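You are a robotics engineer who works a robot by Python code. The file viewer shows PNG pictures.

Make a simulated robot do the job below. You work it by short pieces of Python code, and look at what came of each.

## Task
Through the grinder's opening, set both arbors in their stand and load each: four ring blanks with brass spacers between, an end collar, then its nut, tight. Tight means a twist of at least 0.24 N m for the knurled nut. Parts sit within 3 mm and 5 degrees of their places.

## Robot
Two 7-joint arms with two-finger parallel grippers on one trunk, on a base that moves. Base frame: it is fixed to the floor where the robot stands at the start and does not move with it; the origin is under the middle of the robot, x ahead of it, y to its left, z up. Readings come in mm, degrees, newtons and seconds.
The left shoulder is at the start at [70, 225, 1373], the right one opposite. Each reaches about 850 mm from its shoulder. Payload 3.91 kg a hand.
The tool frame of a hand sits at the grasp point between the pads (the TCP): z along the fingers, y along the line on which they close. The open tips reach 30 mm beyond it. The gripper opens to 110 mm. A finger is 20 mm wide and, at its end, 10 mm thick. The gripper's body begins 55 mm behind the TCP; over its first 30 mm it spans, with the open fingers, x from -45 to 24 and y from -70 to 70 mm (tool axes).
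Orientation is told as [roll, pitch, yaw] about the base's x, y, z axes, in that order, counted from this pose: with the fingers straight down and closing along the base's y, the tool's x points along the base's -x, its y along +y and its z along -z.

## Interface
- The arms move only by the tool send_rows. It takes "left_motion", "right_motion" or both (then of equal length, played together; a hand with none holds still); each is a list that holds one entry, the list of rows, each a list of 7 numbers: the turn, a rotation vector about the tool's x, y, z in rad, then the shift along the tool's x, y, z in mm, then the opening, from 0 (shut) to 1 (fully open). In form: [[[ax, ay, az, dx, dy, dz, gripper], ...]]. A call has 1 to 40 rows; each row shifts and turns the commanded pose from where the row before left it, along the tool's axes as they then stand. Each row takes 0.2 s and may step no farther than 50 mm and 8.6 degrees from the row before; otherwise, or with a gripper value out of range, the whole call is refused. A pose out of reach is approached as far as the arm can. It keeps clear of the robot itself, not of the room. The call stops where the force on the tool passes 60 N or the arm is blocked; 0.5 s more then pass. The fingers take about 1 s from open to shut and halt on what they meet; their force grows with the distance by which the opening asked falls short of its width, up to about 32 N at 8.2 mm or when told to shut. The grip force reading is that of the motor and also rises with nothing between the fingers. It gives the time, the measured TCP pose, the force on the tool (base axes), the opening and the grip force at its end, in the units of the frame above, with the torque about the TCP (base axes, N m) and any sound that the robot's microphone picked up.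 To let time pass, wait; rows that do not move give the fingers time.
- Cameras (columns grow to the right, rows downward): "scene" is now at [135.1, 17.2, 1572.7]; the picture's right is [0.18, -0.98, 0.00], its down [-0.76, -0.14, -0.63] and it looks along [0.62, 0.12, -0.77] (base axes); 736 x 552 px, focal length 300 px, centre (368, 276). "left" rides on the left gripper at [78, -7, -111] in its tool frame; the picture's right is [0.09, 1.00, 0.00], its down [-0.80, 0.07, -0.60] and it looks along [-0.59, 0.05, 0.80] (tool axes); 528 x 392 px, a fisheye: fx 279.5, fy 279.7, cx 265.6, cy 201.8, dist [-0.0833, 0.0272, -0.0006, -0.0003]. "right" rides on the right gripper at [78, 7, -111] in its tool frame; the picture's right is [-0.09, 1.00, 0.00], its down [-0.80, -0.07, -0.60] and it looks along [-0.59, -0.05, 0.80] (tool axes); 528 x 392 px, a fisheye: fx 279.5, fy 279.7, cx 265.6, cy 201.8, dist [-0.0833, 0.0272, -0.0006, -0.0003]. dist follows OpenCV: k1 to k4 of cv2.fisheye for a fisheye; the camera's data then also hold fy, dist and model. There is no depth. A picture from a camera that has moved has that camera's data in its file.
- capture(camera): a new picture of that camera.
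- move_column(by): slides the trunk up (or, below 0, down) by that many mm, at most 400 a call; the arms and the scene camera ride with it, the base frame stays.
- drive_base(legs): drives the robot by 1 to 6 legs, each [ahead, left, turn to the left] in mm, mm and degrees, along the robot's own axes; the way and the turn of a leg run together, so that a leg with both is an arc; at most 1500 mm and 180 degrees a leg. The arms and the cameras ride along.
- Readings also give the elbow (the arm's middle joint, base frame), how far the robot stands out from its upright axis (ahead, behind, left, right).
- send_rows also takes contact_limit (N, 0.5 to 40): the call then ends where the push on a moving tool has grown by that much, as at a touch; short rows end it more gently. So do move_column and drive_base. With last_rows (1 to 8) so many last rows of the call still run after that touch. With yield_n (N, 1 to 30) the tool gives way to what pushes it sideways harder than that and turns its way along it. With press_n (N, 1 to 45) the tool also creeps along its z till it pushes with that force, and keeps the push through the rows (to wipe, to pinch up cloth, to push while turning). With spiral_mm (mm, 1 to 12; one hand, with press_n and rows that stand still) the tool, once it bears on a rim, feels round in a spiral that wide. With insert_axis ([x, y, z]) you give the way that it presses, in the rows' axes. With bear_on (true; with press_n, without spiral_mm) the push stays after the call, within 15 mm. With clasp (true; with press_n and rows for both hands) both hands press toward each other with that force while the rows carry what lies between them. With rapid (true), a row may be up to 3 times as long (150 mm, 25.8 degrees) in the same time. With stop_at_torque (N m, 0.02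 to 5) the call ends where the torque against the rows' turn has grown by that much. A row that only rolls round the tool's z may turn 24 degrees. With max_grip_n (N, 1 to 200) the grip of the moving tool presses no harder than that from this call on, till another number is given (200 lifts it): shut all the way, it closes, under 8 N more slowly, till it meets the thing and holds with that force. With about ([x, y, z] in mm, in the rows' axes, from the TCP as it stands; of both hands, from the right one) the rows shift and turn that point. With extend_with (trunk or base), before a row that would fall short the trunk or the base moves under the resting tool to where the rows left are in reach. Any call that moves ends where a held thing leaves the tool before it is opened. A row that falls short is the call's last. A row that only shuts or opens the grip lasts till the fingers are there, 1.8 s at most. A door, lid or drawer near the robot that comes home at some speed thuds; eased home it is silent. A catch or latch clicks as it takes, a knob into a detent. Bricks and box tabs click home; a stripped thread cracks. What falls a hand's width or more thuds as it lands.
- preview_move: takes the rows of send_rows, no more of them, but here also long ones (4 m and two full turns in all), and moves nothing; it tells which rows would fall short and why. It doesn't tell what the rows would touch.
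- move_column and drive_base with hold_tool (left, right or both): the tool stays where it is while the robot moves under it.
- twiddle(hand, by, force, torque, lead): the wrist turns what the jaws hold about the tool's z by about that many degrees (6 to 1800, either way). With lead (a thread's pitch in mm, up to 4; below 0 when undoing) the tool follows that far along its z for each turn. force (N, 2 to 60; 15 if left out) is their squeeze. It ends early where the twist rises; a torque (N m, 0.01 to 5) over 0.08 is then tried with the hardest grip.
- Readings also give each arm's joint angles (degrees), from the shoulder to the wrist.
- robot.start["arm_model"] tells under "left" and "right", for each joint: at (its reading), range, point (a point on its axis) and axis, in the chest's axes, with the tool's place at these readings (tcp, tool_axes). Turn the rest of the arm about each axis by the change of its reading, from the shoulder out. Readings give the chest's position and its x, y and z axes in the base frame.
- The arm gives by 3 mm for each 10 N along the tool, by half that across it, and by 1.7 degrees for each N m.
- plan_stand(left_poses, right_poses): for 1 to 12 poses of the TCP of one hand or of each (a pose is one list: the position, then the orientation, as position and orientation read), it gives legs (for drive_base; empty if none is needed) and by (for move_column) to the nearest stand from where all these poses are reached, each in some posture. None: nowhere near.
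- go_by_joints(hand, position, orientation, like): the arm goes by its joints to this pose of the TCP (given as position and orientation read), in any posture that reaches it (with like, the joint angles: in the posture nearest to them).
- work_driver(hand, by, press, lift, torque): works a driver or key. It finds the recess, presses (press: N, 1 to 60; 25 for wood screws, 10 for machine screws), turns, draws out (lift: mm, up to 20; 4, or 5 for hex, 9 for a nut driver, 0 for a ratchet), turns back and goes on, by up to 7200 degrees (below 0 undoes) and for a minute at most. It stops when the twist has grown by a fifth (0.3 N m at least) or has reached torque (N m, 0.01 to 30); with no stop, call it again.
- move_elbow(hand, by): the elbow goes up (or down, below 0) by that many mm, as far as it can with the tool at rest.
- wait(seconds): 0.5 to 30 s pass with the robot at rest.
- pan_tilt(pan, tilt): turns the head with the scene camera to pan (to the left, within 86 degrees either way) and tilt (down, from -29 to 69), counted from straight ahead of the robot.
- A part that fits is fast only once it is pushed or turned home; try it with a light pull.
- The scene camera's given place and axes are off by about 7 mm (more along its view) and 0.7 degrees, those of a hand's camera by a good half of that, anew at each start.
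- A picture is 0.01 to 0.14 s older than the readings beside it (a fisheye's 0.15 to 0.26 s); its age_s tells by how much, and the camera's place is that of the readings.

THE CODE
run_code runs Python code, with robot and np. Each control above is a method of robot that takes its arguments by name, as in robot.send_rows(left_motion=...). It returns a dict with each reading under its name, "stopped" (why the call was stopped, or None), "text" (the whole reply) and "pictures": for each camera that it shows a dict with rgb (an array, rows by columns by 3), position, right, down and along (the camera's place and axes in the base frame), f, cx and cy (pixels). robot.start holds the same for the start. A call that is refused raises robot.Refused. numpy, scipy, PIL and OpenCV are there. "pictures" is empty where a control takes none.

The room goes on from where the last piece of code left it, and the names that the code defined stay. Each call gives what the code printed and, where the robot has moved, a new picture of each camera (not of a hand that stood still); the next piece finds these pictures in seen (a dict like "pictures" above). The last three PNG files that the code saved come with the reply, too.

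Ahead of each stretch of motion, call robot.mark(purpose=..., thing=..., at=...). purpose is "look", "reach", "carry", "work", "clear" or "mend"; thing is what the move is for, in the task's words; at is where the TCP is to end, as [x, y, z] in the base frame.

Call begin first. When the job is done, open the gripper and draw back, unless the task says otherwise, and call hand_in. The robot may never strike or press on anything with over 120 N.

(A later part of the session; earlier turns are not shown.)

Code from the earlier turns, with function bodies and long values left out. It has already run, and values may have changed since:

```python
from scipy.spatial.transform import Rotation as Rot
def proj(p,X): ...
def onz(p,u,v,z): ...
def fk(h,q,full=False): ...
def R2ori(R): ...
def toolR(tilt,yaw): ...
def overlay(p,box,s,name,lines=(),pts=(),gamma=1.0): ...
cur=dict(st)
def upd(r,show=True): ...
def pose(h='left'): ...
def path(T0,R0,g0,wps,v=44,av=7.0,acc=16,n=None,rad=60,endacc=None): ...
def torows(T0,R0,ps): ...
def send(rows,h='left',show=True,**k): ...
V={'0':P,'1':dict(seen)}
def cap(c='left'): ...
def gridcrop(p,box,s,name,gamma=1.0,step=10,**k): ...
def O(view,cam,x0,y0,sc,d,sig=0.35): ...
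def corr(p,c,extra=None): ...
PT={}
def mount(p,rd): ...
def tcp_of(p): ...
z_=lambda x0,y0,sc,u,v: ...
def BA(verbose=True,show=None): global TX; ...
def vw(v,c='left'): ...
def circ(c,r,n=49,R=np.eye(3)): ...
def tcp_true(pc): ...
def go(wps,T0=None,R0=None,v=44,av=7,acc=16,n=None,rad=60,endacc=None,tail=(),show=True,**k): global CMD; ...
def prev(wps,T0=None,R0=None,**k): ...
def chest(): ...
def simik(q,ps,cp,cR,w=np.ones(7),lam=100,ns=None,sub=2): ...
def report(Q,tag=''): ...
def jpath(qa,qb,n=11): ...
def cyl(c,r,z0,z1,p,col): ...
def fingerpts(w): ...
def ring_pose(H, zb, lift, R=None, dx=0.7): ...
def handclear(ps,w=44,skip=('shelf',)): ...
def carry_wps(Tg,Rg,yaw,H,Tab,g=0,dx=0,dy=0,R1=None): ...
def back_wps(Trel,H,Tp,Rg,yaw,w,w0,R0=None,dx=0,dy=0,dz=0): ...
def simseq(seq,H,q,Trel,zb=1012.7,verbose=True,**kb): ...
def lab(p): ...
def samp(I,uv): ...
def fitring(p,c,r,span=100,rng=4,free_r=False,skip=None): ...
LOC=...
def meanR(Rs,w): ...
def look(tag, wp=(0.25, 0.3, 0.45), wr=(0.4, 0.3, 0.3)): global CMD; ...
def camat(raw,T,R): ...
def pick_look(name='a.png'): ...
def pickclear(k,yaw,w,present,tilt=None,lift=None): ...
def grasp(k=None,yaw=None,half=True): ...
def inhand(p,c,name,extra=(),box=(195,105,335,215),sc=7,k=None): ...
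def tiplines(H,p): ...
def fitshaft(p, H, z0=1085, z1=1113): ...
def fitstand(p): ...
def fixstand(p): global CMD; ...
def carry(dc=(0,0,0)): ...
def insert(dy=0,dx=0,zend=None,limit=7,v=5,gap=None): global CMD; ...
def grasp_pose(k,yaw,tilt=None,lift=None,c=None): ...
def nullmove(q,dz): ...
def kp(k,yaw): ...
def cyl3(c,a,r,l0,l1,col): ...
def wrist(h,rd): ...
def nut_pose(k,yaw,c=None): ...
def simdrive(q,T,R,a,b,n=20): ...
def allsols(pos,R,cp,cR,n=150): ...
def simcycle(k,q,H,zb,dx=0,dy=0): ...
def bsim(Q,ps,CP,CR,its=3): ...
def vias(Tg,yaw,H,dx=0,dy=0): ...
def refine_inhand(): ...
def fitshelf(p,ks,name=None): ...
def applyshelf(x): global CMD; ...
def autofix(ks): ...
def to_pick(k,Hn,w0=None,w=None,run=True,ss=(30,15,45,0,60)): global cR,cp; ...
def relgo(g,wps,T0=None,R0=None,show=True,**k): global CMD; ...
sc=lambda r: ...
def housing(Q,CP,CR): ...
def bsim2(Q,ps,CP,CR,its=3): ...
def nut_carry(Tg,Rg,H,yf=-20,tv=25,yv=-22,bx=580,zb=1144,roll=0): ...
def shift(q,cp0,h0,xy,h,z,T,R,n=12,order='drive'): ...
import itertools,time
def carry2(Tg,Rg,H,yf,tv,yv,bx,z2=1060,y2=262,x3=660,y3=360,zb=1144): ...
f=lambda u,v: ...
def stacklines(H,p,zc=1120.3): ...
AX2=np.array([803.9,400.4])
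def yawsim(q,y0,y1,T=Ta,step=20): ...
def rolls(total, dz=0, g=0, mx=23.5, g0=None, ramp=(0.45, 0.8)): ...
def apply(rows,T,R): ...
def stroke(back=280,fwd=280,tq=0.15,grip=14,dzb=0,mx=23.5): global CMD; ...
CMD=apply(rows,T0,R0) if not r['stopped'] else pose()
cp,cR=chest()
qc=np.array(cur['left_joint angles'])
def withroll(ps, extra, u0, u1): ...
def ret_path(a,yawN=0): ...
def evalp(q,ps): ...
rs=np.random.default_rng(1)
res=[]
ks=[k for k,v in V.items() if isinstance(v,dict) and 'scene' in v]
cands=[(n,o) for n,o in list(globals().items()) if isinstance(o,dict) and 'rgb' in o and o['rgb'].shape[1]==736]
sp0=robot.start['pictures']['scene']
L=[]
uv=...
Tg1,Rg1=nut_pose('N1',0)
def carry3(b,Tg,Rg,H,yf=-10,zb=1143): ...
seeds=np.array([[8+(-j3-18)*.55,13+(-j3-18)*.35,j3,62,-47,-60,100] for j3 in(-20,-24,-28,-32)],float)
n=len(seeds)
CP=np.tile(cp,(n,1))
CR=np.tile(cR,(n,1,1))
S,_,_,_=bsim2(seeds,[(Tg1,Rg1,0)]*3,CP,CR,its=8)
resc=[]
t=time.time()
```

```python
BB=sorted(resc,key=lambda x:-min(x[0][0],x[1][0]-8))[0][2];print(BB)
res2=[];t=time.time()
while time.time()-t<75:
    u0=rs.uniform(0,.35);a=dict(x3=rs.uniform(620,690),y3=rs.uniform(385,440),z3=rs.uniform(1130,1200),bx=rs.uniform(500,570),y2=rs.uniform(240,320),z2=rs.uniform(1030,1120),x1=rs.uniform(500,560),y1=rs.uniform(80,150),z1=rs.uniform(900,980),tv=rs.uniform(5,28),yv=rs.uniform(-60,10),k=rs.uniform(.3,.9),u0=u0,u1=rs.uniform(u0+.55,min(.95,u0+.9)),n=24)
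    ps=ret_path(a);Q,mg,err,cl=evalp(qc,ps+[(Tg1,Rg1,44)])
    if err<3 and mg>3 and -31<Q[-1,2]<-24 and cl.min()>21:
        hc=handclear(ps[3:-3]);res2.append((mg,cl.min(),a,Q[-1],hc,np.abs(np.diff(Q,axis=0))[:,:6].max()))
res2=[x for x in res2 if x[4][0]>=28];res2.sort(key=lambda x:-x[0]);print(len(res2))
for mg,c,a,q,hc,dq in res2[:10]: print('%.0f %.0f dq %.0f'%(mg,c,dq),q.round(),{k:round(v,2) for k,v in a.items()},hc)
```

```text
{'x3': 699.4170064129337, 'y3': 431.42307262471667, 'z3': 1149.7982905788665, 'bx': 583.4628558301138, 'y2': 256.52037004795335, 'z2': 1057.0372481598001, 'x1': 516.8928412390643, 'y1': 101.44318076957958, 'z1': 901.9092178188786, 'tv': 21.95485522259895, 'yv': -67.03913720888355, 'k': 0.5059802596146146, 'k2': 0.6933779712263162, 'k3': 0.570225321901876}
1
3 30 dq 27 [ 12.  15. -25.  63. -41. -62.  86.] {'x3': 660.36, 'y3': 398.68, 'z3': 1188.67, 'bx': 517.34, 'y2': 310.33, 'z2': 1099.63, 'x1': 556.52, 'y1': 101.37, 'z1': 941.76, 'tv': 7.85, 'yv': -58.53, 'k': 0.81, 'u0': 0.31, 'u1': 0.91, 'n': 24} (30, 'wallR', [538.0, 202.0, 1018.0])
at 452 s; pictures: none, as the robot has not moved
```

```python
LIM=dict(x3=(600,700),y3=(370,460),z3=(1110,1210),bx=(470,590),y2=(220,340),z2=(1000,1140),x1=(480,570),y1=(60,170),z1=(890,990),tv=(0,35),yv=(-75,20),k=(.1,1),u0=(0,.5),u1=(.5,.95))
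def score(a,verbose=False):
    if a['u1']-a['u0']<.5: return -99
    ps=ret_path(a);Q,mg,err,cl=evalp(qc,ps+[(Tg1,Rg1,44)]);hc=handclear(ps[3:-3]);dq=np.abs(np.diff(Q,axis=0))[:,:6].max()
    if verbose: print('mg %.0f err %.1f cl %.0f dq %.0f'%(mg,err,cl.min(),dq),hc,Q[-1].round(),handclear(ps[:4],skip=('shelf','stack')),handclear(ps[-4:]))
    return min(mg,cl.min()-12,(hc[0]-22),16-2.5*abs(Q[-1,2]+28),(30-dq)*1.5)-3*max(0,err-1.5)
starts=[dict(x[2],n=24) for x in res2]+[dict(x[2],n=24) for x in sorted(res,key=lambda x:-x[1])[:6]]
best=[];t=time.time()
for a in starts[:5]:
    s=score(a);t0=time.time();sg=.15
    while time.time()-t0<18:
        b=dict(a)
        for k in LIM:
            if rs.random()<.4: b[k]=float(np.clip(a[k]+sg*rs.normal()*(LIM[k][1]-LIM[k][0]),*LIM[k]))
        s2=score(b)
        if s2>s: a,s=b,s2
    best.append((s,a));print(round(s,1),{k:round(v,2) for k,v in a.items()});score(a,True)
```

```text
7.9 {'x3': 656.18, 'y3': 424.65, 'z3': 1186.56, 'bx': 505.02, 'y2': 252.08, 'z2': 1046.7, 'x1': 537.93, 'y1': 76.52, 'z1': 926.51, 'tv': 6.27, 'yv': -61.15, 'k': 0.93, 'u0': 0.08, 'u1': 0.95, 'n': 24}
mg 8 err 0.1 cl 21 dq 15 (31, 'wallR', [567.0, 322.0, 1104.0]) [ 14.  16. -29.  62. -44. -59.  92.] (54, 'side', [804.0, 400.0, 1165.0]) (22, 'low', [594.0, 24.0, 842.0])
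7.9 {'x3': 623.27, 'y3': 431.81, 'z3': 1183.57, 'bx': 520.34, 'y2': 277.3, 'z2': 1074.58, 'x1': 560.84, 'y1': 89.26, 'z1': 913.75, 'tv': 12.03, 'yv': -75.0, 'k': 0.81, 'u0': 0.1, 'u1': 0.93, 'n': 24}
mg 8 err 0.1 cl 22 dq 12 (30, 'low', [582.0, 46.0, 867.0]) [ 14.  16. -28.  62. -44. -59.  92.] (54, 'side', [804.0, 400.0, 1165.0]) (22, 'low', [594.0, 24.0, 842.0])
7.3 {'x3': 614.2, 'y3': 396.45, 'z3': 1183.38, 'bx': 541.4, 'y2': 287.8, 'z2': 1055.01, 'x1': 517.99, 'y1': 124.77, 'z1': 890.94, 'tv': 1.02, 'yv': -19.39, 'k': 0.23, 'u0': 0.15, 'u1': 0.95, 'n': 24}
mg 7 err 0.1 cl 19 dq 17 (31, 'stack', [730.0, 399.0, 1186.0]) [ 14.  17. -30.  62. -45. -59.  94.] (53, 'wallR', [764.0, 399.0, 1187.0]) (22, 'low', [594.0, 24.0, 842.0])
7.8 {'x3': 685.32, 'y3': 404.75, 'z3': 1210.0, 'bx': 577.59, 'y2': 282.72, 'z2': 1122.77, 'x1': 480.0, 'y1': 91.65, 'z1': 954.97, 'tv': 23.88, 'yv': -75.0, 'k': 0.32, 'u0': 0.27, 'u1': 0.95, 'n': 24}
mg 8 err 0.1 cl 23 dq 14 (30, 'side', [540.0, 208.0, 1057.0]) [ 13.  16. -28.  62. -44. -60.  91.] (54, 'side', [804.0, 400.0, 1165.0]) (22, 'low', [594.0, 24.0, 842.0])
4.3 {'x3': 649.27, 'y3': 414.24, 'z3': 1172.64, 'bx': 585.19, 'y2': 287.62, 'z2': 1066.04, 'x1': 498.95, 'y1': 170.0, 'z1': 890.0, 'tv': 3.11, 'yv': -47.62, 'k': 0.77, 'u0': 0.11, 'u1': 0.79, 'n': 24}
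mg 8 err 0.1 cl 16 dq 13 (27, 'stack', [732.0, 407.0, 1181.0]) [ 15.  18. -31.  62. -46. -58.  96.] (54, 'side', [804.0, 400.0, 1164.0]) (22, 'low', [594.0, 24.0, 842.0])
at 452 s; pictures: none, as the robot has not moved
```

```python
a=best[1][1];T0,R0=CMD;y0=R2ori(R0)[2]-360;print(T0,y0)
Tp1=Tg1+[-25,0,28];yn=-20
w=[(T0+[-2,0,38],toolR(0,yn),46,18),([a['x3'],a['y3'],a['z3']+5],toolR(a['tv']*.9,(a['yv']+yn)/2),44,80),([a['bx']-8,a['y2'],a['z2']],toolR(a['tv'],a['yv']),44,80),([a['x1']-20,a['y1']+5,a['z1']+8],toolR(a['tv']*a['k'],a['yv']/2),44,80),(Tp1,Rg1,44)]
ps=withroll(path(T0,toolR(0,yn),46,w,v=36,n=25,endacc=9),yn-y0,a['u0'],a['u1'])
Q,mg,err,cl=evalp(np.array(cur['left_joint angles']),ps+[(Tg1,Rg1,44)]);print(mg,err,cl.round(),Q[-2:].round(),handclear(ps[4:]))
F=fingerpts(46);dm=[]
pp=[(T0,R0,46)]+ps
for i in range(6):
    for u in np.linspace(0,1,6):
        T=pp[i][0]*(1-u)+pp[i+1][0]*u;R=pp[i][1]@Rot.from_rotvec(u*Rot.from_matrix(pp[i][1].T@pp[i+1][1]).as_rotvec()).as_matrix();W=T+F@R.T
        dm.append(np.hypot(np.maximum(np.hypot(W[:,0]-804.9,W[:,1]-399.8)-17.2,0),np.maximum(W[:,2]-1137,0)).min())
print(np.round(dm,1))
rows=torows(T0,R0,[(T0,R0,46)]+ps);A=np.array(rows);print(np.degrees(np.linalg.norm(A[:,:3],axis=1)).round(),np.linalg.norm(A[:,3:6],axis=1).round())
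print(robot.preview_move(left_motion=[rows])['text'])
```

```text
[ 804.9   399.2  1155.34] -275.09983301167546
7.643500664582206 0.05021780345422017 [ 82.  82.  94. 107. 121. 140. 156. 158. 151. 143. 136. 128. 119. 110.  94.  80.  72.  67.  63.  58.  52.  47.  45.  45.  47.  45.  44.  26.] [[  8.  17. -25.  73. -50. -65.  98.]
 [ 14.  17. -29.  62. -44. -59.  92.]] (45, 'wallR', [525.0, 276.0, 1072.0])
[ 5.8  5.7  5.6  5.6  5.5  5.4  5.4  4.8  7.4 11.4 15.8 20.4 20.4 21.5 22.7 23.8 24.9 26.1 26.1 26.  26.3 26.7 28.2 31.3 31.3 35.4 40.3 45.6 51.3 57.3 57.3
 63.2 69.2 75.3 81.6 87.9]
[ 0.  0.  0.  4.  3.  4.  5.  5.  6.  8.  9.  9. 10. 10. 20. 20. 20. 19. 19. 19. 19. 18. 17. 16. 14. 11.  3.  1.] [ 0.  9. 24. 29. 35. 35. 35. 35. 35. 35. 35. 35. 35. 35. 35. 35. 35. 35. 35. 35. 30. 25. 22. 20. 17. 13.  8.  3.]
every row is in reach
at 452 s; pictures: scene
```

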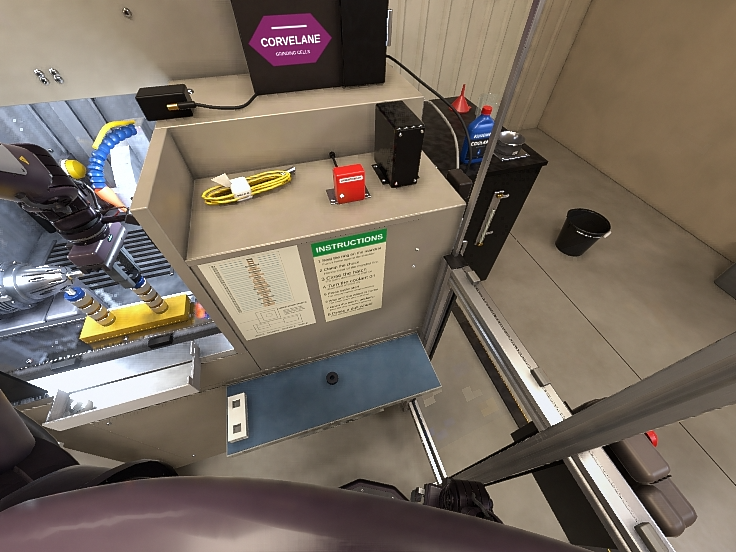

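```python
w[0]=(T0+[-1,0,43],toolR(0,yn),46,14)
ps=withroll(path(T0,toolR(0,yn),46,w,v=36,n=25,endacc=9),yn-y0,a['u0'],a['u1'])
Q,mg,err,cl=evalp(np.array(cur['left_joint angles']),ps+[(Tg1,Rg1,44)]);print(mg,err,cl.min().round(),Q[-2:].round(),handclear(ps[4:]))
rows=torows(T0,R0,[(T0,R0,46)]+ps);print(np.round([x[0]-T0 for x in ps[:4]]))
assert 'every row' in robot.preview_move(left_motion=[rows])['text'] and mg>5 and err<1
robot.mark(purpose='reach',thing='knurled nut for the left arbor',at=Tp1.round().tolist())
r=send(rows,rapid=True);CMD=(ps[-1][0],ps[-1][1]) if not r['stopped'] else pose()
p=look('n1pre')
```

```text
7.545207159783217 0.050388555305219636 25.0 [[  9.  17. -26.  73. -51. -65.  99.]
 [ 14.  17. -29.  62. -45. -59.  93.]] (46, 'wallR', [525.0, 278.0, 1074.0])
[[ -0.   0.   9.]
 [ -1.   0.  33.]
 [-28.   5.  42.]
 [-63.  11.  40.]]
t 459.2 stop None | pos [568.9, 25.8, 839.9] ori [0.0, -0.1, 0.0] F [-0.3, 0.3, -0.2] M [0.02, -0.02, 0.01] w 44.0 gf 0.1
   q [10.0, 19.6, -29.0, 73.3, -53.3, -62.4, 103.9] elbow [391.6, 284.3, 1162.1] chest [133.6, 60.9, 1439.2]
   >> left joints allow a turn about the tool's z of: [350.0, -170.0]
   look n1pre read-cmd [ 0.4  2.3 -0.6] pic-cmd [1.49 1.88 0.62]
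at 459 s; pictures: scene, left
```

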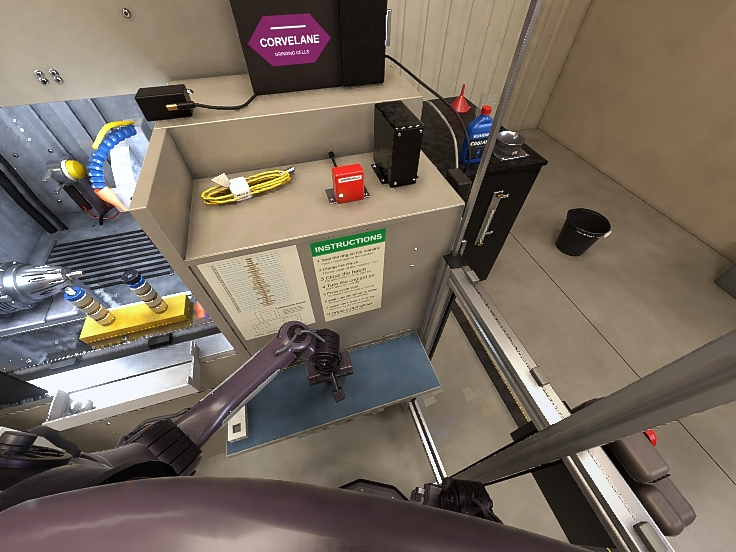

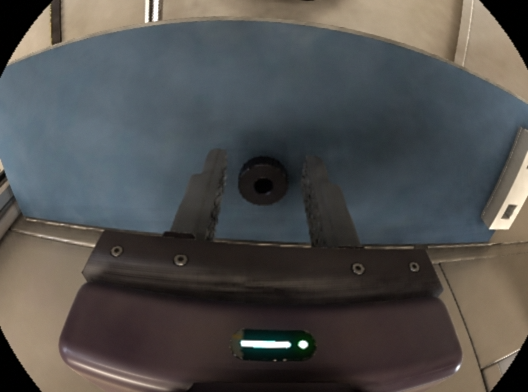

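```python
cp,cR=chest();q=np.array(cur['left_joint angles'])
cN,rN=fitring(p,[593.5,24,795.5],16.9,free_r=True,rng=4,span=130);ci,ri=fitring(p,cN,6.7,span=170,free_r=True,rng=2);print(cN,rN,ci,ri)
overlay(p,(220,135,310,220),10,'a.png',[(circ(cN,rN),'red'),(circ(cN-[0,0,12],rN),'lime'),(circ(ci,ri),'cyan')],gamma=.5)
LOC['N1']=np.r_[(cN[:2]+ci[:2])/2,795.5];Tg1,Rg1=nut_pose('N1',0);Tg1=Tg1-Rg1@[0,.3,0]
ps=path(*CMD,44,[(Tg1,Rg1,42)],v=20,acc=8);Q,mg,err,cl=evalp(q,ps);print(Tg1,Q[-1].round(),cl.round(),handclear(ps))
sp=robot.capture(camera='scene')['pictures']['scene']
T_,A_,pts,ax=fk('left',q,True);W=pts@cR.T+cp;X=ax@cR.T;print('j5',W[4].round(),X[4].round(2),'j6',W[5].round())
def rings(c,a,r,l):
    u=np.cross(a,[.31,.23,.9]);u/=np.linalg.norm(u);v=np.cross(a,u);t=np.linspace(0,2*np.pi,30)
    return [(c+sg*l*a+r*(np.cos(t)[:,None]*u+np.sin(t)[:,None]*v),'lime') for sg in(-1,1)]
overlay(sp,(250,295,370,410),8,'b.png',rings(W[4],X[4],35,42),gamma=.7)
psb=path(Tg1,Rg1,0,carry3(BB,Tg1,Rg1,PT['H1']),v=40);Q2,mg,err,cl=evalp(Q[-1],psb);print('carry',mg,err,cl.round(),Q2[-1].round(),handclear(psb[2:-4],36))
```

```text
[593.    25.78 795.5 ] 16.800083249664887 [593.16  25.92 795.5 ] 6.359236374426368
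[593.08  25.55 812.5 ] [ 16.  18. -32.  62. -47. -57.  98.] [35. 31. 26. 22. 21.] (22, 'low', [593.0, 26.0, 812.0])
j5 [ 581.   91. 1066.] [-0.12 -0.45  0.89] j6 [ 566.   26. 1031.]
carry 18.21377093215593 0.07375103018782393 [ 20.  18.  23.  32.  42.  54.  64.  73.  78.  81.  77.  79.  81.  81.  87.  93. 104. 116. 133. 141. 127. 111.  98.  85.  77.  68.  66.] [-48. 126. -19.  57. -27.  54. 119.] (20, 'stack1', [747.0, 478.0, 1177.0])
at 459 s; pictures: a.png, b.png
```

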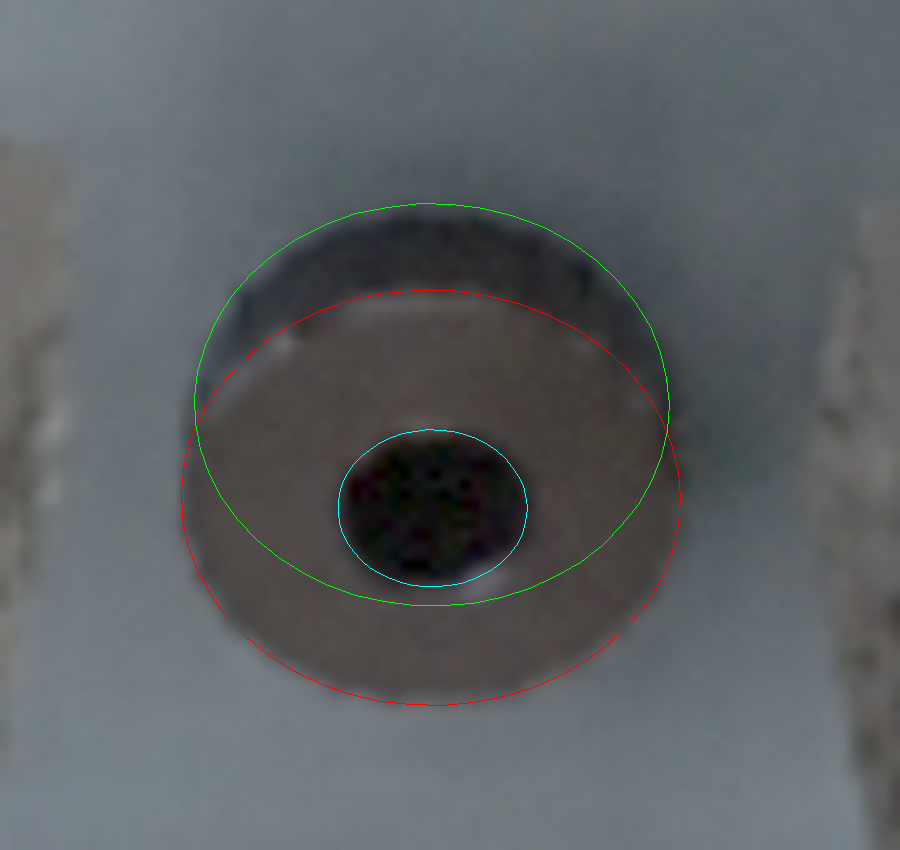

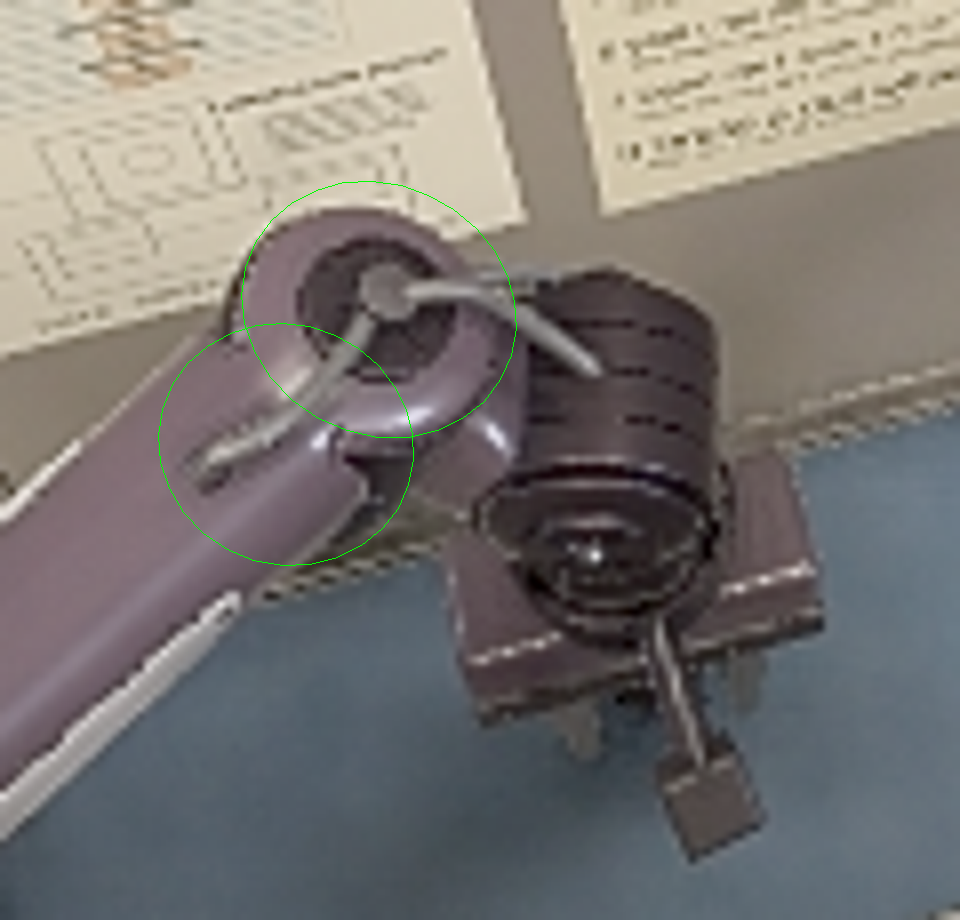

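```python
g=lambda u,v:(250+u/8-.5,295+v/8-.5)
print('far top edge',onz(sp,*g(615,270),1031+32).round(),'near face centre',onz(sp,*g(592,550),1031).round(),'near top edge',onz(sp,*g(595,470),1063).round(),'cable',onz(sp,*g(540,275),1050).round(),X[5].round(2))
print('shelf back edge',onz(sp,*g(850,420),779.5).round(),'body far corner',onz(sp,*g(785,450),840+85).round())
```

```text
far top edge [ 594.   14. 1063.] near face centre [ 532.   35. 1031.] near top edge [ 538.   30. 1063.] cable [ 606.   34. 1050.] [-0.97  0.24 -0.  ]
shelf back edge [670. -63. 780.] body far corner [595. -27. 925.]
at 459 s; pictures: none, as the robot has not moved
```

```python
Tg1=Tg1+[0,0,.5]
robot.mark(purpose='reach',thing='knurled nut for the left arbor',at=Tg1.round().tolist())
r=go([(Tg1,Rg1,42)],v=20,acc=8,tail=())
p=look('n1down')
cN,rN=fitring(p,LOC['N1'],16.8,free_r=True,rng=3,span=180,skip=lambda a:(np.abs(a)<55)|(np.abs(a)>130));ci,ri=fitring(p,cN,6.5,span=170,free_r=True,rng=2);print(cN,rN,ci,ri)
print('in tool',CMD[1].T@(cN-CMD[0]),CMD[1].T@(ci-CMD[0]))
ax=np.r_[CMD[0][:2],LOC['N1'][2]]
overlay(p,(205,115,335,225),8,'n2.png',[(circ(ax,16.8),'red'),(circ(ax-[0,0,12],16.8),'lime'),(circ(ax,6.5),'cyan')],gamma=.5)
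```

```text
t 460.8 stop None | pos [593.2, 26.0, 812.2] ori [0.0, 0.0, 0.1] F [0.0, 0.8, -0.1] M [-0.03, -0.01, 0.0] w 41.9 gf 0.1
   q [14.9, 18.6, -32.2, 62.9, -46.9, -57.1, 97.6] elbow [412.3, 266.6, 1165.0] chest [133.8, 60.9, 1439.2]
   >> left joints allow a turn about the tool's z of: [350.0, -160.0]
   err vs cmd [ 0.12  0.45 -0.8 ] [ 0.  -0.   0.1]
   look n1down read-cmd [ 0.12  0.45 -0.8 ] pic-cmd [ 0.34  0.24 -1.08]
[592.94  25.24 795.5 ] 16.764418875413696 [592.85  25.17 795.5 ] 6.319824476636256
in tool [ 0.34 -0.55 16.78] [ 0.42 -0.61 16.78]
at 461 s; pictures: scene, left, n2.png
```

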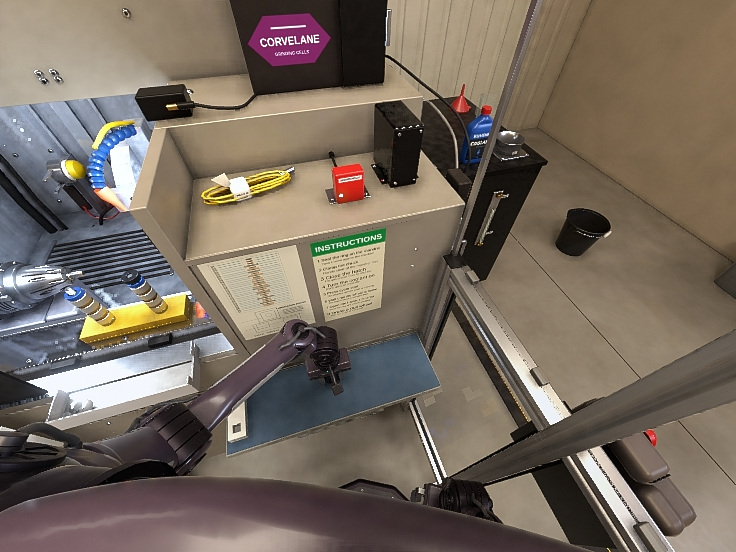

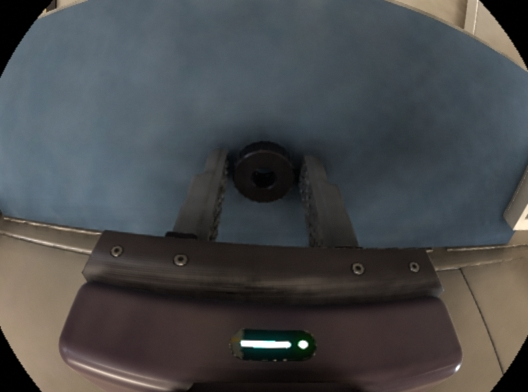

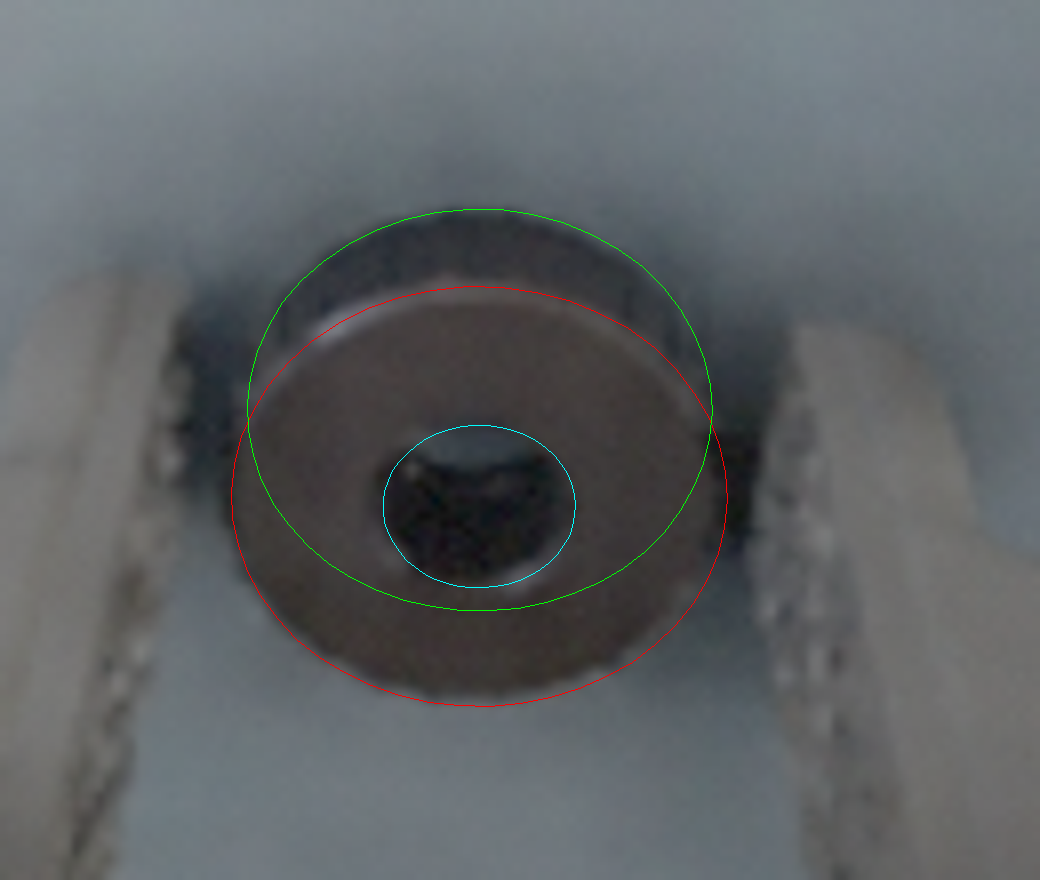

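```python
robot.mark(purpose='reach',thing='knurled nut for the left arbor',at=CMD[0].round().tolist())
r=send([[0,0,0,0,0,0,0]])
p=look('n1grip')
cN,rN=fitring(p,LOC['N1'],16.8,free_r=True,rng=3,span=180,skip=lambda a:(np.abs(a)<55)|(np.abs(a)>125));ci,ri=fitring(p,cN,6.5,span=170,free_r=True,rng=2);print(cN,rN,ci,ri)
print('in tool',CMD[1].T@(cN-CMD[0]),CMD[1].T@(ci-CMD[0]))
cp,cR=chest();q=np.array(cur['left_joint angles']);Tg,Rg=CMD
AX1=np.array([802.3,520.3])
b=dict(BB);b['z3']=1160
w=carry3(b,Tg,Rg,AX1,yf=-10,zb=1143);w[0]=(Tg+[-12,0,40],Rg,0,25)
ps=path(Tg,Rg,0,w,v=40,endacc=7)
for dq in(0,3,-3):
    Q,mg,err,cl=evalp(q+[0,0,dq,0,0,0,0],ps);print('mg %.0f err %.1f'%(mg,err),cl.min().round(),Q[-1].round(),np.abs(np.diff(Q,axis=0)).max().round())
print(cl.round(),handclear(ps[2:-6],36),handclear(ps,36,skip=('shelf','stack1','low')));report(Q)
prev(w,v=40,endacc=7)
```

```text
t 461.8 stop None | pos [594.0, 25.3, 814.2] ori [-0.1, 0.0, -0.1] F [-0.8, 1.0, 2.4] M [-0.01, 0.02, -0.02] w 33.3 gf 31.8
   q [15.0, 18.4, -32.0, 62.8, -47.2, -57.1, 97.6] elbow [411.2, 266.6, 1164.8] chest [133.4, 60.9, 1439.2]
   >> left joints allow a turn about the tool's z of: [350.0, -160.0]
   look n1grip read-cmd [ 0.73 -0.49  1.92] pic-cmd [0.85 0.18 0.42]
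[593.49  25.33 795.5 ] 16.802966427255143 [593.63  25.72 795.5 ] 6.379145186731044
in tool [ 0.37 -0.37 17.54] [ 0.23  0.02 17.54]
mg 17 err 0.0 21.0 [-47. 126. -20.  58. -26.  54. 120.] 17.0
mg 17 err 0.0 22.0 [-47. 127. -21.  58. -25.  54. 121.] 19.0
mg 18 err 0.0 20.0 [-47. 126. -20.  58. -28.  54. 119.] 16.0
[ 20.  21.  28.  36.  46.  57.  67.  75.  80.  81.  77.  79.  80.  82.  89.  96. 107. 122. 137. 139. 120. 105.  93.  84.  78.  70.  68.  67.] (32, 'stack1', [736.0, 468.0, 1177.0]) (24, 'wallR', [591.0, 26.0, 822.0])
 end [-47. 126. -20.  58. -28.  54. 119.] min margin 18 j2 max j2 129 clear 58 elbow [ 526.  389. 1543.]
28 every row is in reach
at 462 s; pictures: scene, left
```

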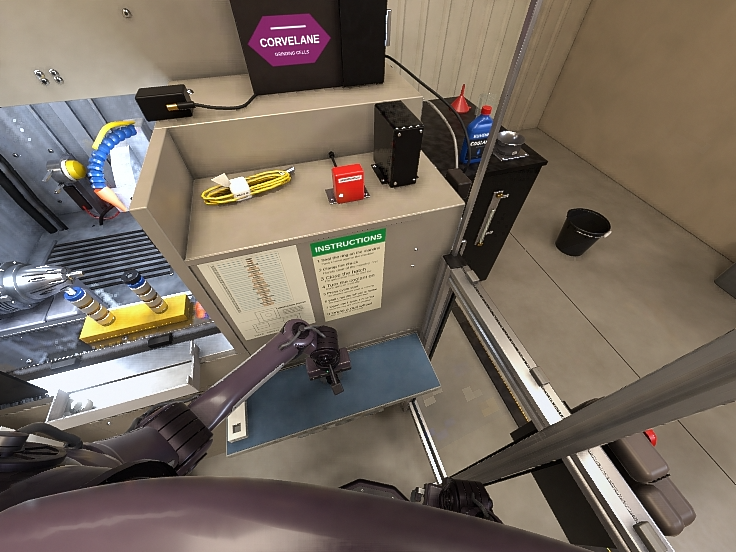

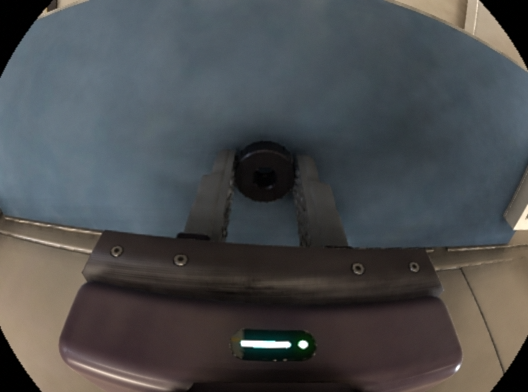

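```python
NP=np.vstack([circ([0,0,33.5],13,17),circ([0,0,29.5],17,17)]);dm=[]
for T,R,_ in ps:
    W=T+NP@R.T;dm.append(min(np.hypot(np.maximum(np.hypot(W[:,0]-H[0],W[:,1]-H[1])-17.2,0),np.maximum(W[:,2]-1137,0)).min() for H in(AX1,AX2)))
print(np.round(dm[-10:]));assert min(dm)>5
robot.mark(purpose='carry',thing='knurled nut onto the left arbor',at=w[-1][0].round().tolist())
r=go(w,v=40,endacc=7,tail=(0,))
p=look('n1above');print(fitstand(p),CMD[0])
Hb,_=fitring(p,[AX1[0],AX1[1],1109.3],16,span=180,rng=2.5,skip=lambda a:np.abs(a)>95);print('collar bottom',Hb)
Hh,_=fitring(p,np.r_[Hb[:2],1120.3],8.38,span=180,rng=1.5,skip=lambda a:np.abs(a)>125);print('collar hole',Hh)
nc=CMD[0]+CMD[1]@[.3,0,17.5]
ci,ri=fitring(p,nc,6.4,span=180,free_r=True,rng=1.5);co,ro=fitring(p,nc,16.8,span=60,free_r=False,rng=1.5);print('nut',ci,co,CMD[1].T@(ci-CMD[0]),ri,CMD[1].T@(co-CMD[0]))
overlay(p,(222,100,312,212),9,'a.png',[(circ(Hh,16),'red'),(circ(Hh,8.38),'red'),(circ(Hb,16),'yellow'),(circ(co,16.8),'magenta'),(circ(ci,ri),'magenta')]+cyl(Hb,16.5,1012,1109,p,'lime'),gamma=.8)
```

```text
[92. 71. 60. 50. 31. 23. 21. 15.  8.  6.]
t 468.4 stop None | pos [801.9, 521.1, 1174.8] ori [-0.1, -0.3, -10.0] F [0.0, -0.6, -1.6] M [-0.01, 0.01, 0.02] w 33.3 gf 31.5
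   q [-44.0, 124.8, -18.0, 59.6, -33.1, 51.0, 114.9] elbow [521.0, 397.0, 1549.3] chest [134.8, 62.8, 1439.9]
   >> left joints allow a turn about the tool's z of: [350.0, -90.0]
   err vs cmd [-0.4  0.8 -1.2] [-0.15 -0.28 -0.  ]
   look n1above read-cmd [-0.4  0.8 -1.2] pic-cmd [ 0.84  0.32 -1.35]
(array([-0.25, -0.07, -0.05]), 62, np.float64(0.21898401958675653)) [ 802.56  520.68 1175.03]
collar bottom [ 803.12  520.31 1109.3 ]
collar hole [ 802.89  520.48 1120.3 ]
nut [ 802.18  520.45 1157.53] [ 802.14  520.73 1157.53] [ 0.39 -0.29 17.5 ] 6.263487597713407 [ 0.48 -0.02 17.5 ]
at 468 s; pictures: scene, left, a.png
```

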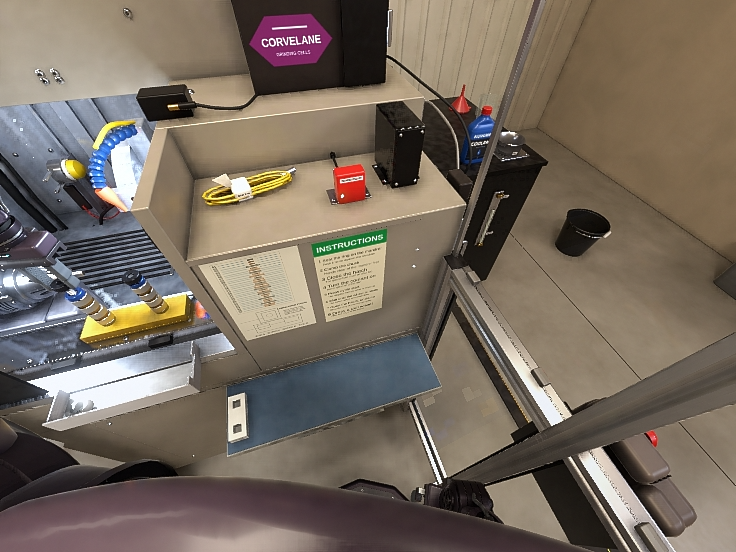

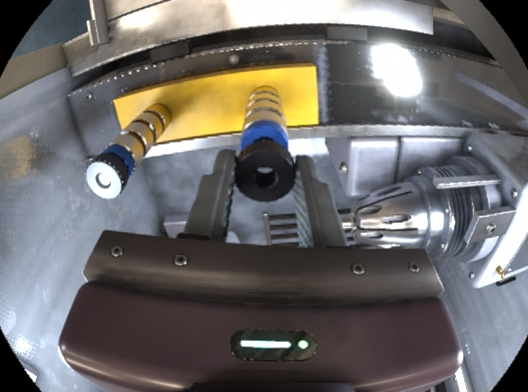

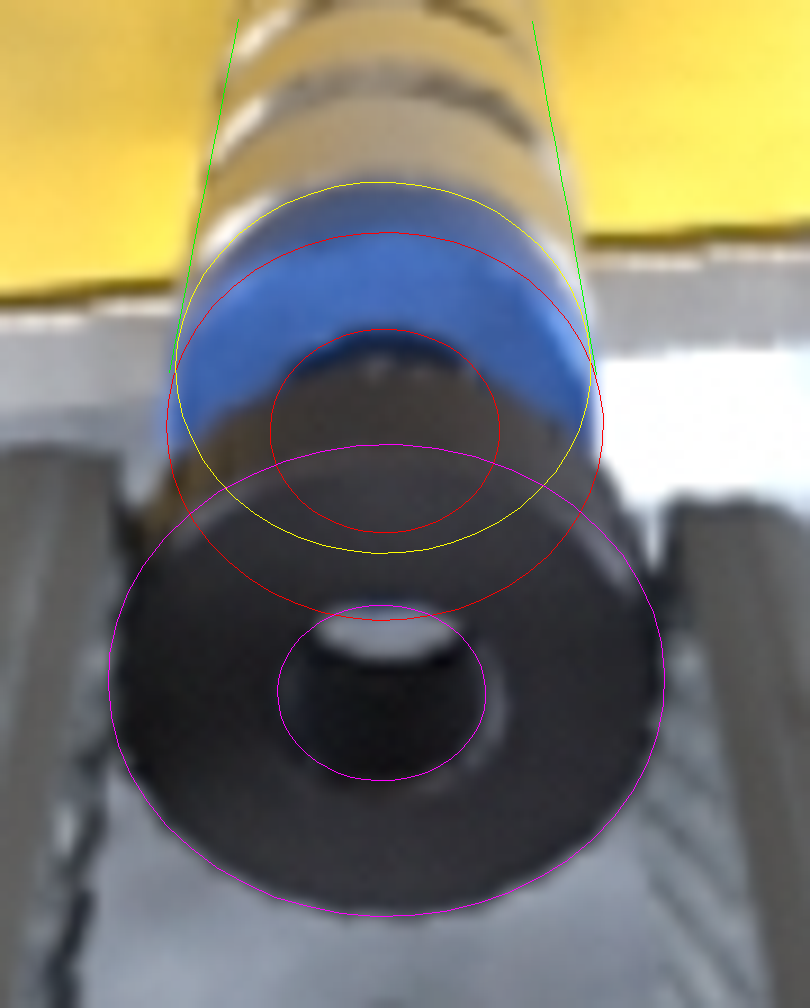

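```python
AX1=np.array([802.9,520.25]);NO=np.array([.4,0,0]);Rf=toolR(0,-10);Tt=np.r_[AX1,0]-Rf@NO
robot.mark(purpose='carry',thing='knurled nut onto the left arbor',at=[803,520,1162])
T0,R0=CMD
ps=[(np.r_[Tt[:2],z],Rf,0) for z in(1172,1169.5,1167.5,1165.5,1164,1162.5,1161,1159.5)]
r=send(torows(T0,R0,ps),contact_limit=4)
CMD=pose() if r['stopped'] else (ps[-1][0],Rf)
p=look('n1touch')
overlay(p,(220,100,315,210),8,'a.png',[(circ([*AX1,1120.3],16),'red'),(circ([*AX1,1109.3],16),'yellow'),(circ(CMD[0]+CMD[1]@(NO+[0,0,17.5]),16.8),'magenta')],gamma=.6)
q=np.array(cur['left_joint angles']);cp,cR=chest();Ta=CMD[0]
Q=yawsim(q,-10,-290,T=Ta);print(Q.round()[::2]);N=len(Q);print(housing(Q,np.tile(cp,(N,1)),np.tile(cR,(N,1,1))).round());report(Q)
Q2=yawsim(Q[-1],-290,-10,T=Ta);print(Q2[-1].round(),housing(Q2,np.tile(cp,(N,1)),np.tile(cR,(N,1,1))).round());report(Q2)
```

```text
t 470.6 stop stopped in row 8 (left hand): the force on the tool changed by as much as was asked; the commanded pose now lies on the row's line, as far along as the tool got | pos [804.3, 519.5, 1162.6] ori [0.0, 0.3, -10.0] F [-0.3, 1.4, -1.6] M [0.07, 0.03, 0.04] w 33.3 gf 31.6
   q [-47.5, 124.4, -16.0, 58.3, -32.3, 50.9, 115.7] elbow [526.0, 395.6, 1539.0] chest [134.8, 63.1, 1439.9]
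   >> left joints allow a turn about the tool's z of: [350.0, -90.0]
   >> stopped in row 8 (left hand): the force on the tool changed by as much as was asked; the commanded pose now lies on the row's line, as far along as the tool got
   look n1touch read-cmd [0. 0. 0.] pic-cmd [-1.05  0.43 -1.26]
[[-49. 124. -15.  57. -32.  52. 116.]
 [-49. 128. -23.  59. -18.  54.  90.]
 [-51. 131. -30.  60.  -2.  54.  64.]
 [-54. 133. -37.  60.  13.  54.  39.]
 [-58. 135. -43.  57.  29.  52.  14.]
 [-63. 136. -48.  53.  44.  49. -11.]
 [-66. 136. -52.  49.  55.  46. -39.]
 [-66. 136. -54.  47.  58.  44. -74.]]
[68. 67. 67. 67. 68. 70. 72. 74. 77. 75. 69. 62. 58. 56. 55. 55.]
 end [-66. 136. -54.  47.  59.  44. -92.] min margin 0 j1 max j2 136 clear 102 elbow [ 564.  343. 1513.]
[-54. 119.   2.  50. -51.  47. 100.] [57. 64. 72. 77. 76. 73. 71. 69. 68. 67. 67. 67. 68. 69. 70. 72.]
 end [-54. 119.   2.  50. -51.  47. 100.] min margin 0 j1 max j2 136 clear 103 elbow [ 527.  408. 1510.]
at 471 s; pictures: scene, left, a.png
```

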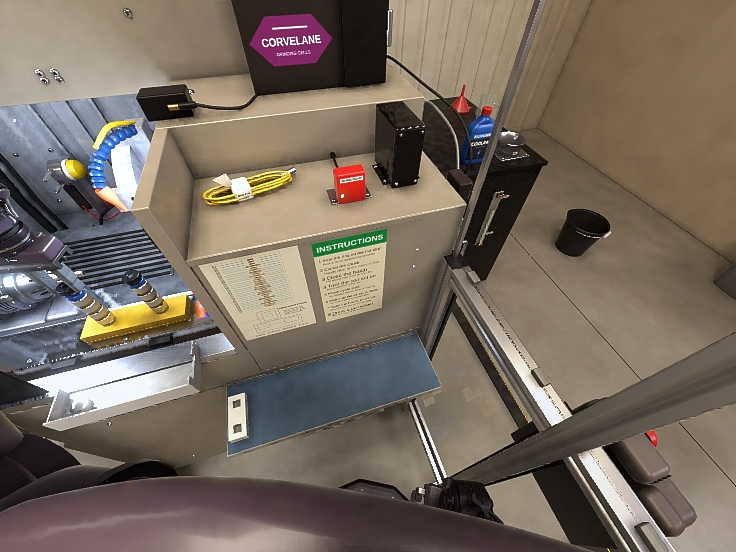

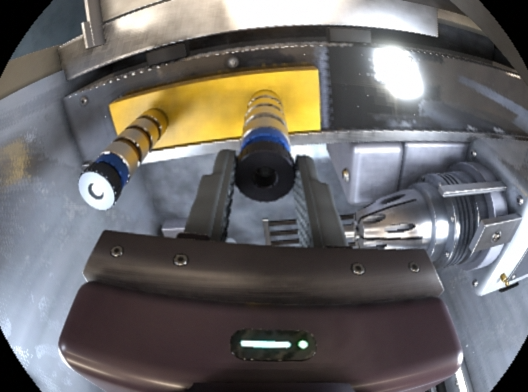

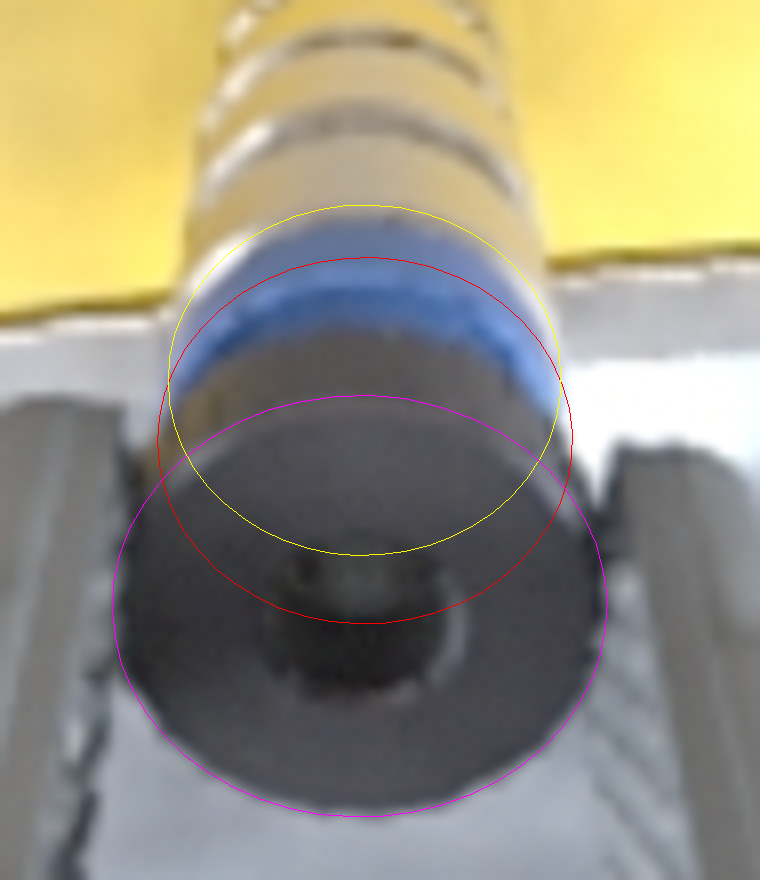

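```python
robot.mark(purpose='work',thing='knurled nut on the left arbor',at=[803,520,1161])
T0,R0=CMD
rows=rolls(200,dz=0,g=0,mx=17)
r=send(rows,max_grip_n=16,press_n=4,stop_at_torque=0.2);print([l for l in r['text'].split('\n') if not l.startswith(('left_','right_','chest','head','stands','robot','trunk','clock'))])
Tn,Rn=apply(rows,T0,R0);print(Tn,R2ori(Rn))
CMD=(np.r_[Tn[:2],pose()[0][2]],Rn) if not r['stopped'] else pose()
p=look('n1s1')
overlay(p,(220,100,315,210),8,'a.png',[(circ([*AX1,1109.3],16),'yellow'),(circ(CMD[0]+CMD[1]@(NO+[0,0,17.5]),16.8),'magenta')],gamma=.6)
```

```text
t 474.0 stop None | pos [802.7, 520.2, 1159.8] ori [0.0, -0.3, 149.6] F [-0.8, 1.7, 4.5] M [0.13, -0.05, 0.04] w 33.3 gf 17.2
   q [-62.2, 136.6, -48.2, 55.1, 42.2, 48.9, -26.8] elbow [562.7, 344.7, 1524.3] chest [134.8, 62.8, 1440.5]
   >> left joints allow a turn about the tool's z of: [150.0, -290.0]
["left joints allow a turn about the tool's z of: [150.0, -290.0]"]
[ 803.83  519.69 1162.03] [  0.07  -0.31 150.04]
   look n1s1 read-cmd [-1.13  0.51  0.  ] pic-cmd [-0.55  1.5   0.3 ]
at 474 s; pictures: scene, left, a.png
```

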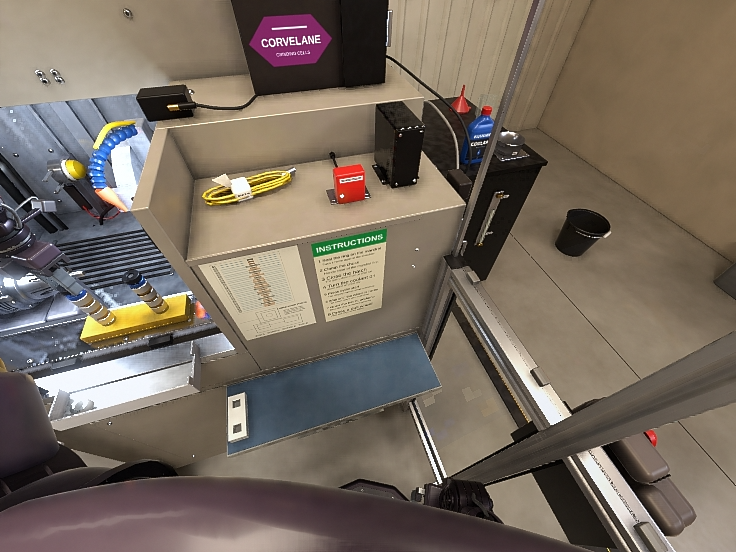

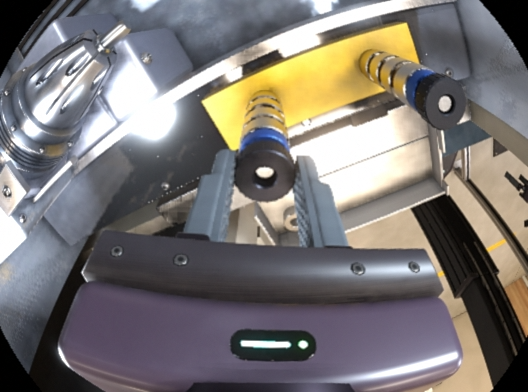

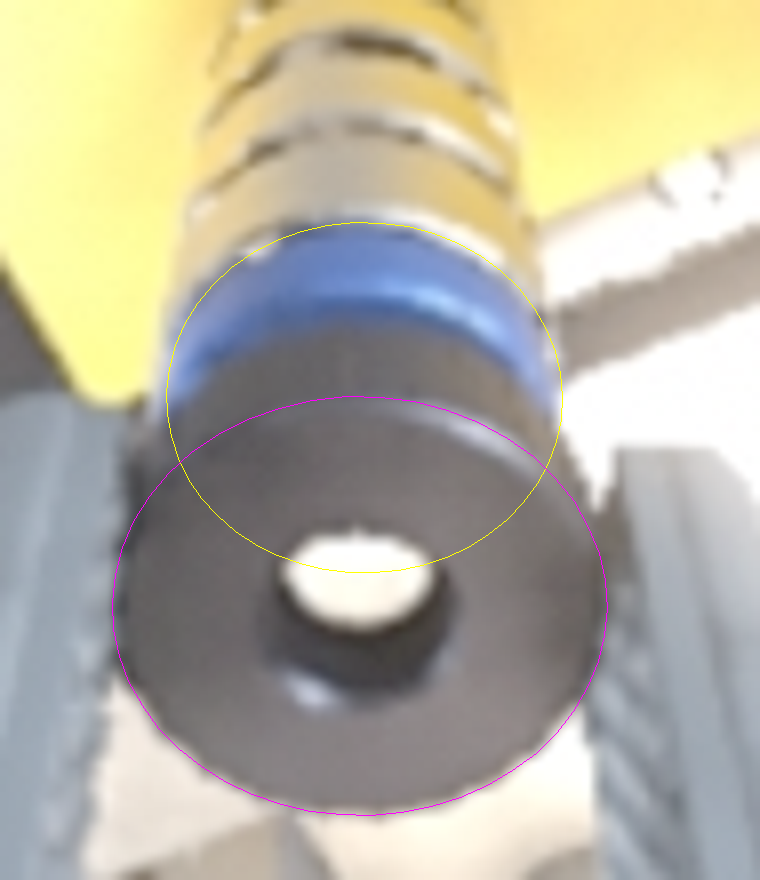

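```python
q=np.array(cur['left_joint angles']);Ta=CMD[0]
for i in range(3):
    Q=yawsim(q,-210,40,T=Ta-[0,0,2*i]);Q2=yawsim(Q[-1],40,-210,T=Ta-[0,0,2*i+1]);q=Q2[-1];N=len(Q);print(Q[-1].round(),q.round(),housing(Q,np.tile(cp,(N,1)),np.tile(cR,(N,1,1))).min().round())
robot.mark(purpose='work',thing='knurled nut on the left arbor',at=[803,520,1156])
CMD=(CMD[0]-[0,0,1.3],CMD[1])
r=stroke(250,250,tq=0.15,grip=14,dzb=-1.8)
```

```text
[-55. 119.   4.  50. -53.  46. 148.] [-62. 136. -46.  54.  40.  50. -28.] 66.0
[-56. 118.   5.  49. -54.  46. 147.] [-62. 135. -46.  54.  39.  50. -29.] 66.0
[-57. 118.   7.  48. -55.  45. 147.] [-62. 135. -45.  55.  37.  50. -30.] 66.0
t 481.6 stop None | pos [803.4, 520.4, 1159.6] ori [0.0, -0.3, 150.0] F [0.5, 1.3, 0.1] M [0.04, 0.06, 0.03] w 33.2 gf 12.2
   q [-56.9, 135.8, -43.3, 59.3, 28.0, 51.5, -37.8] elbow [552.1, 348.8, 1542.9] chest [134.3, 62.7, 1439.5]
   >> left joints allow a turn about the tool's z of: [150.0, -290.0]
   cmd [ 803.24  520.52 1159.22] [  0.02  -0.32 149.78]
at 482 s; pictures: scene
```

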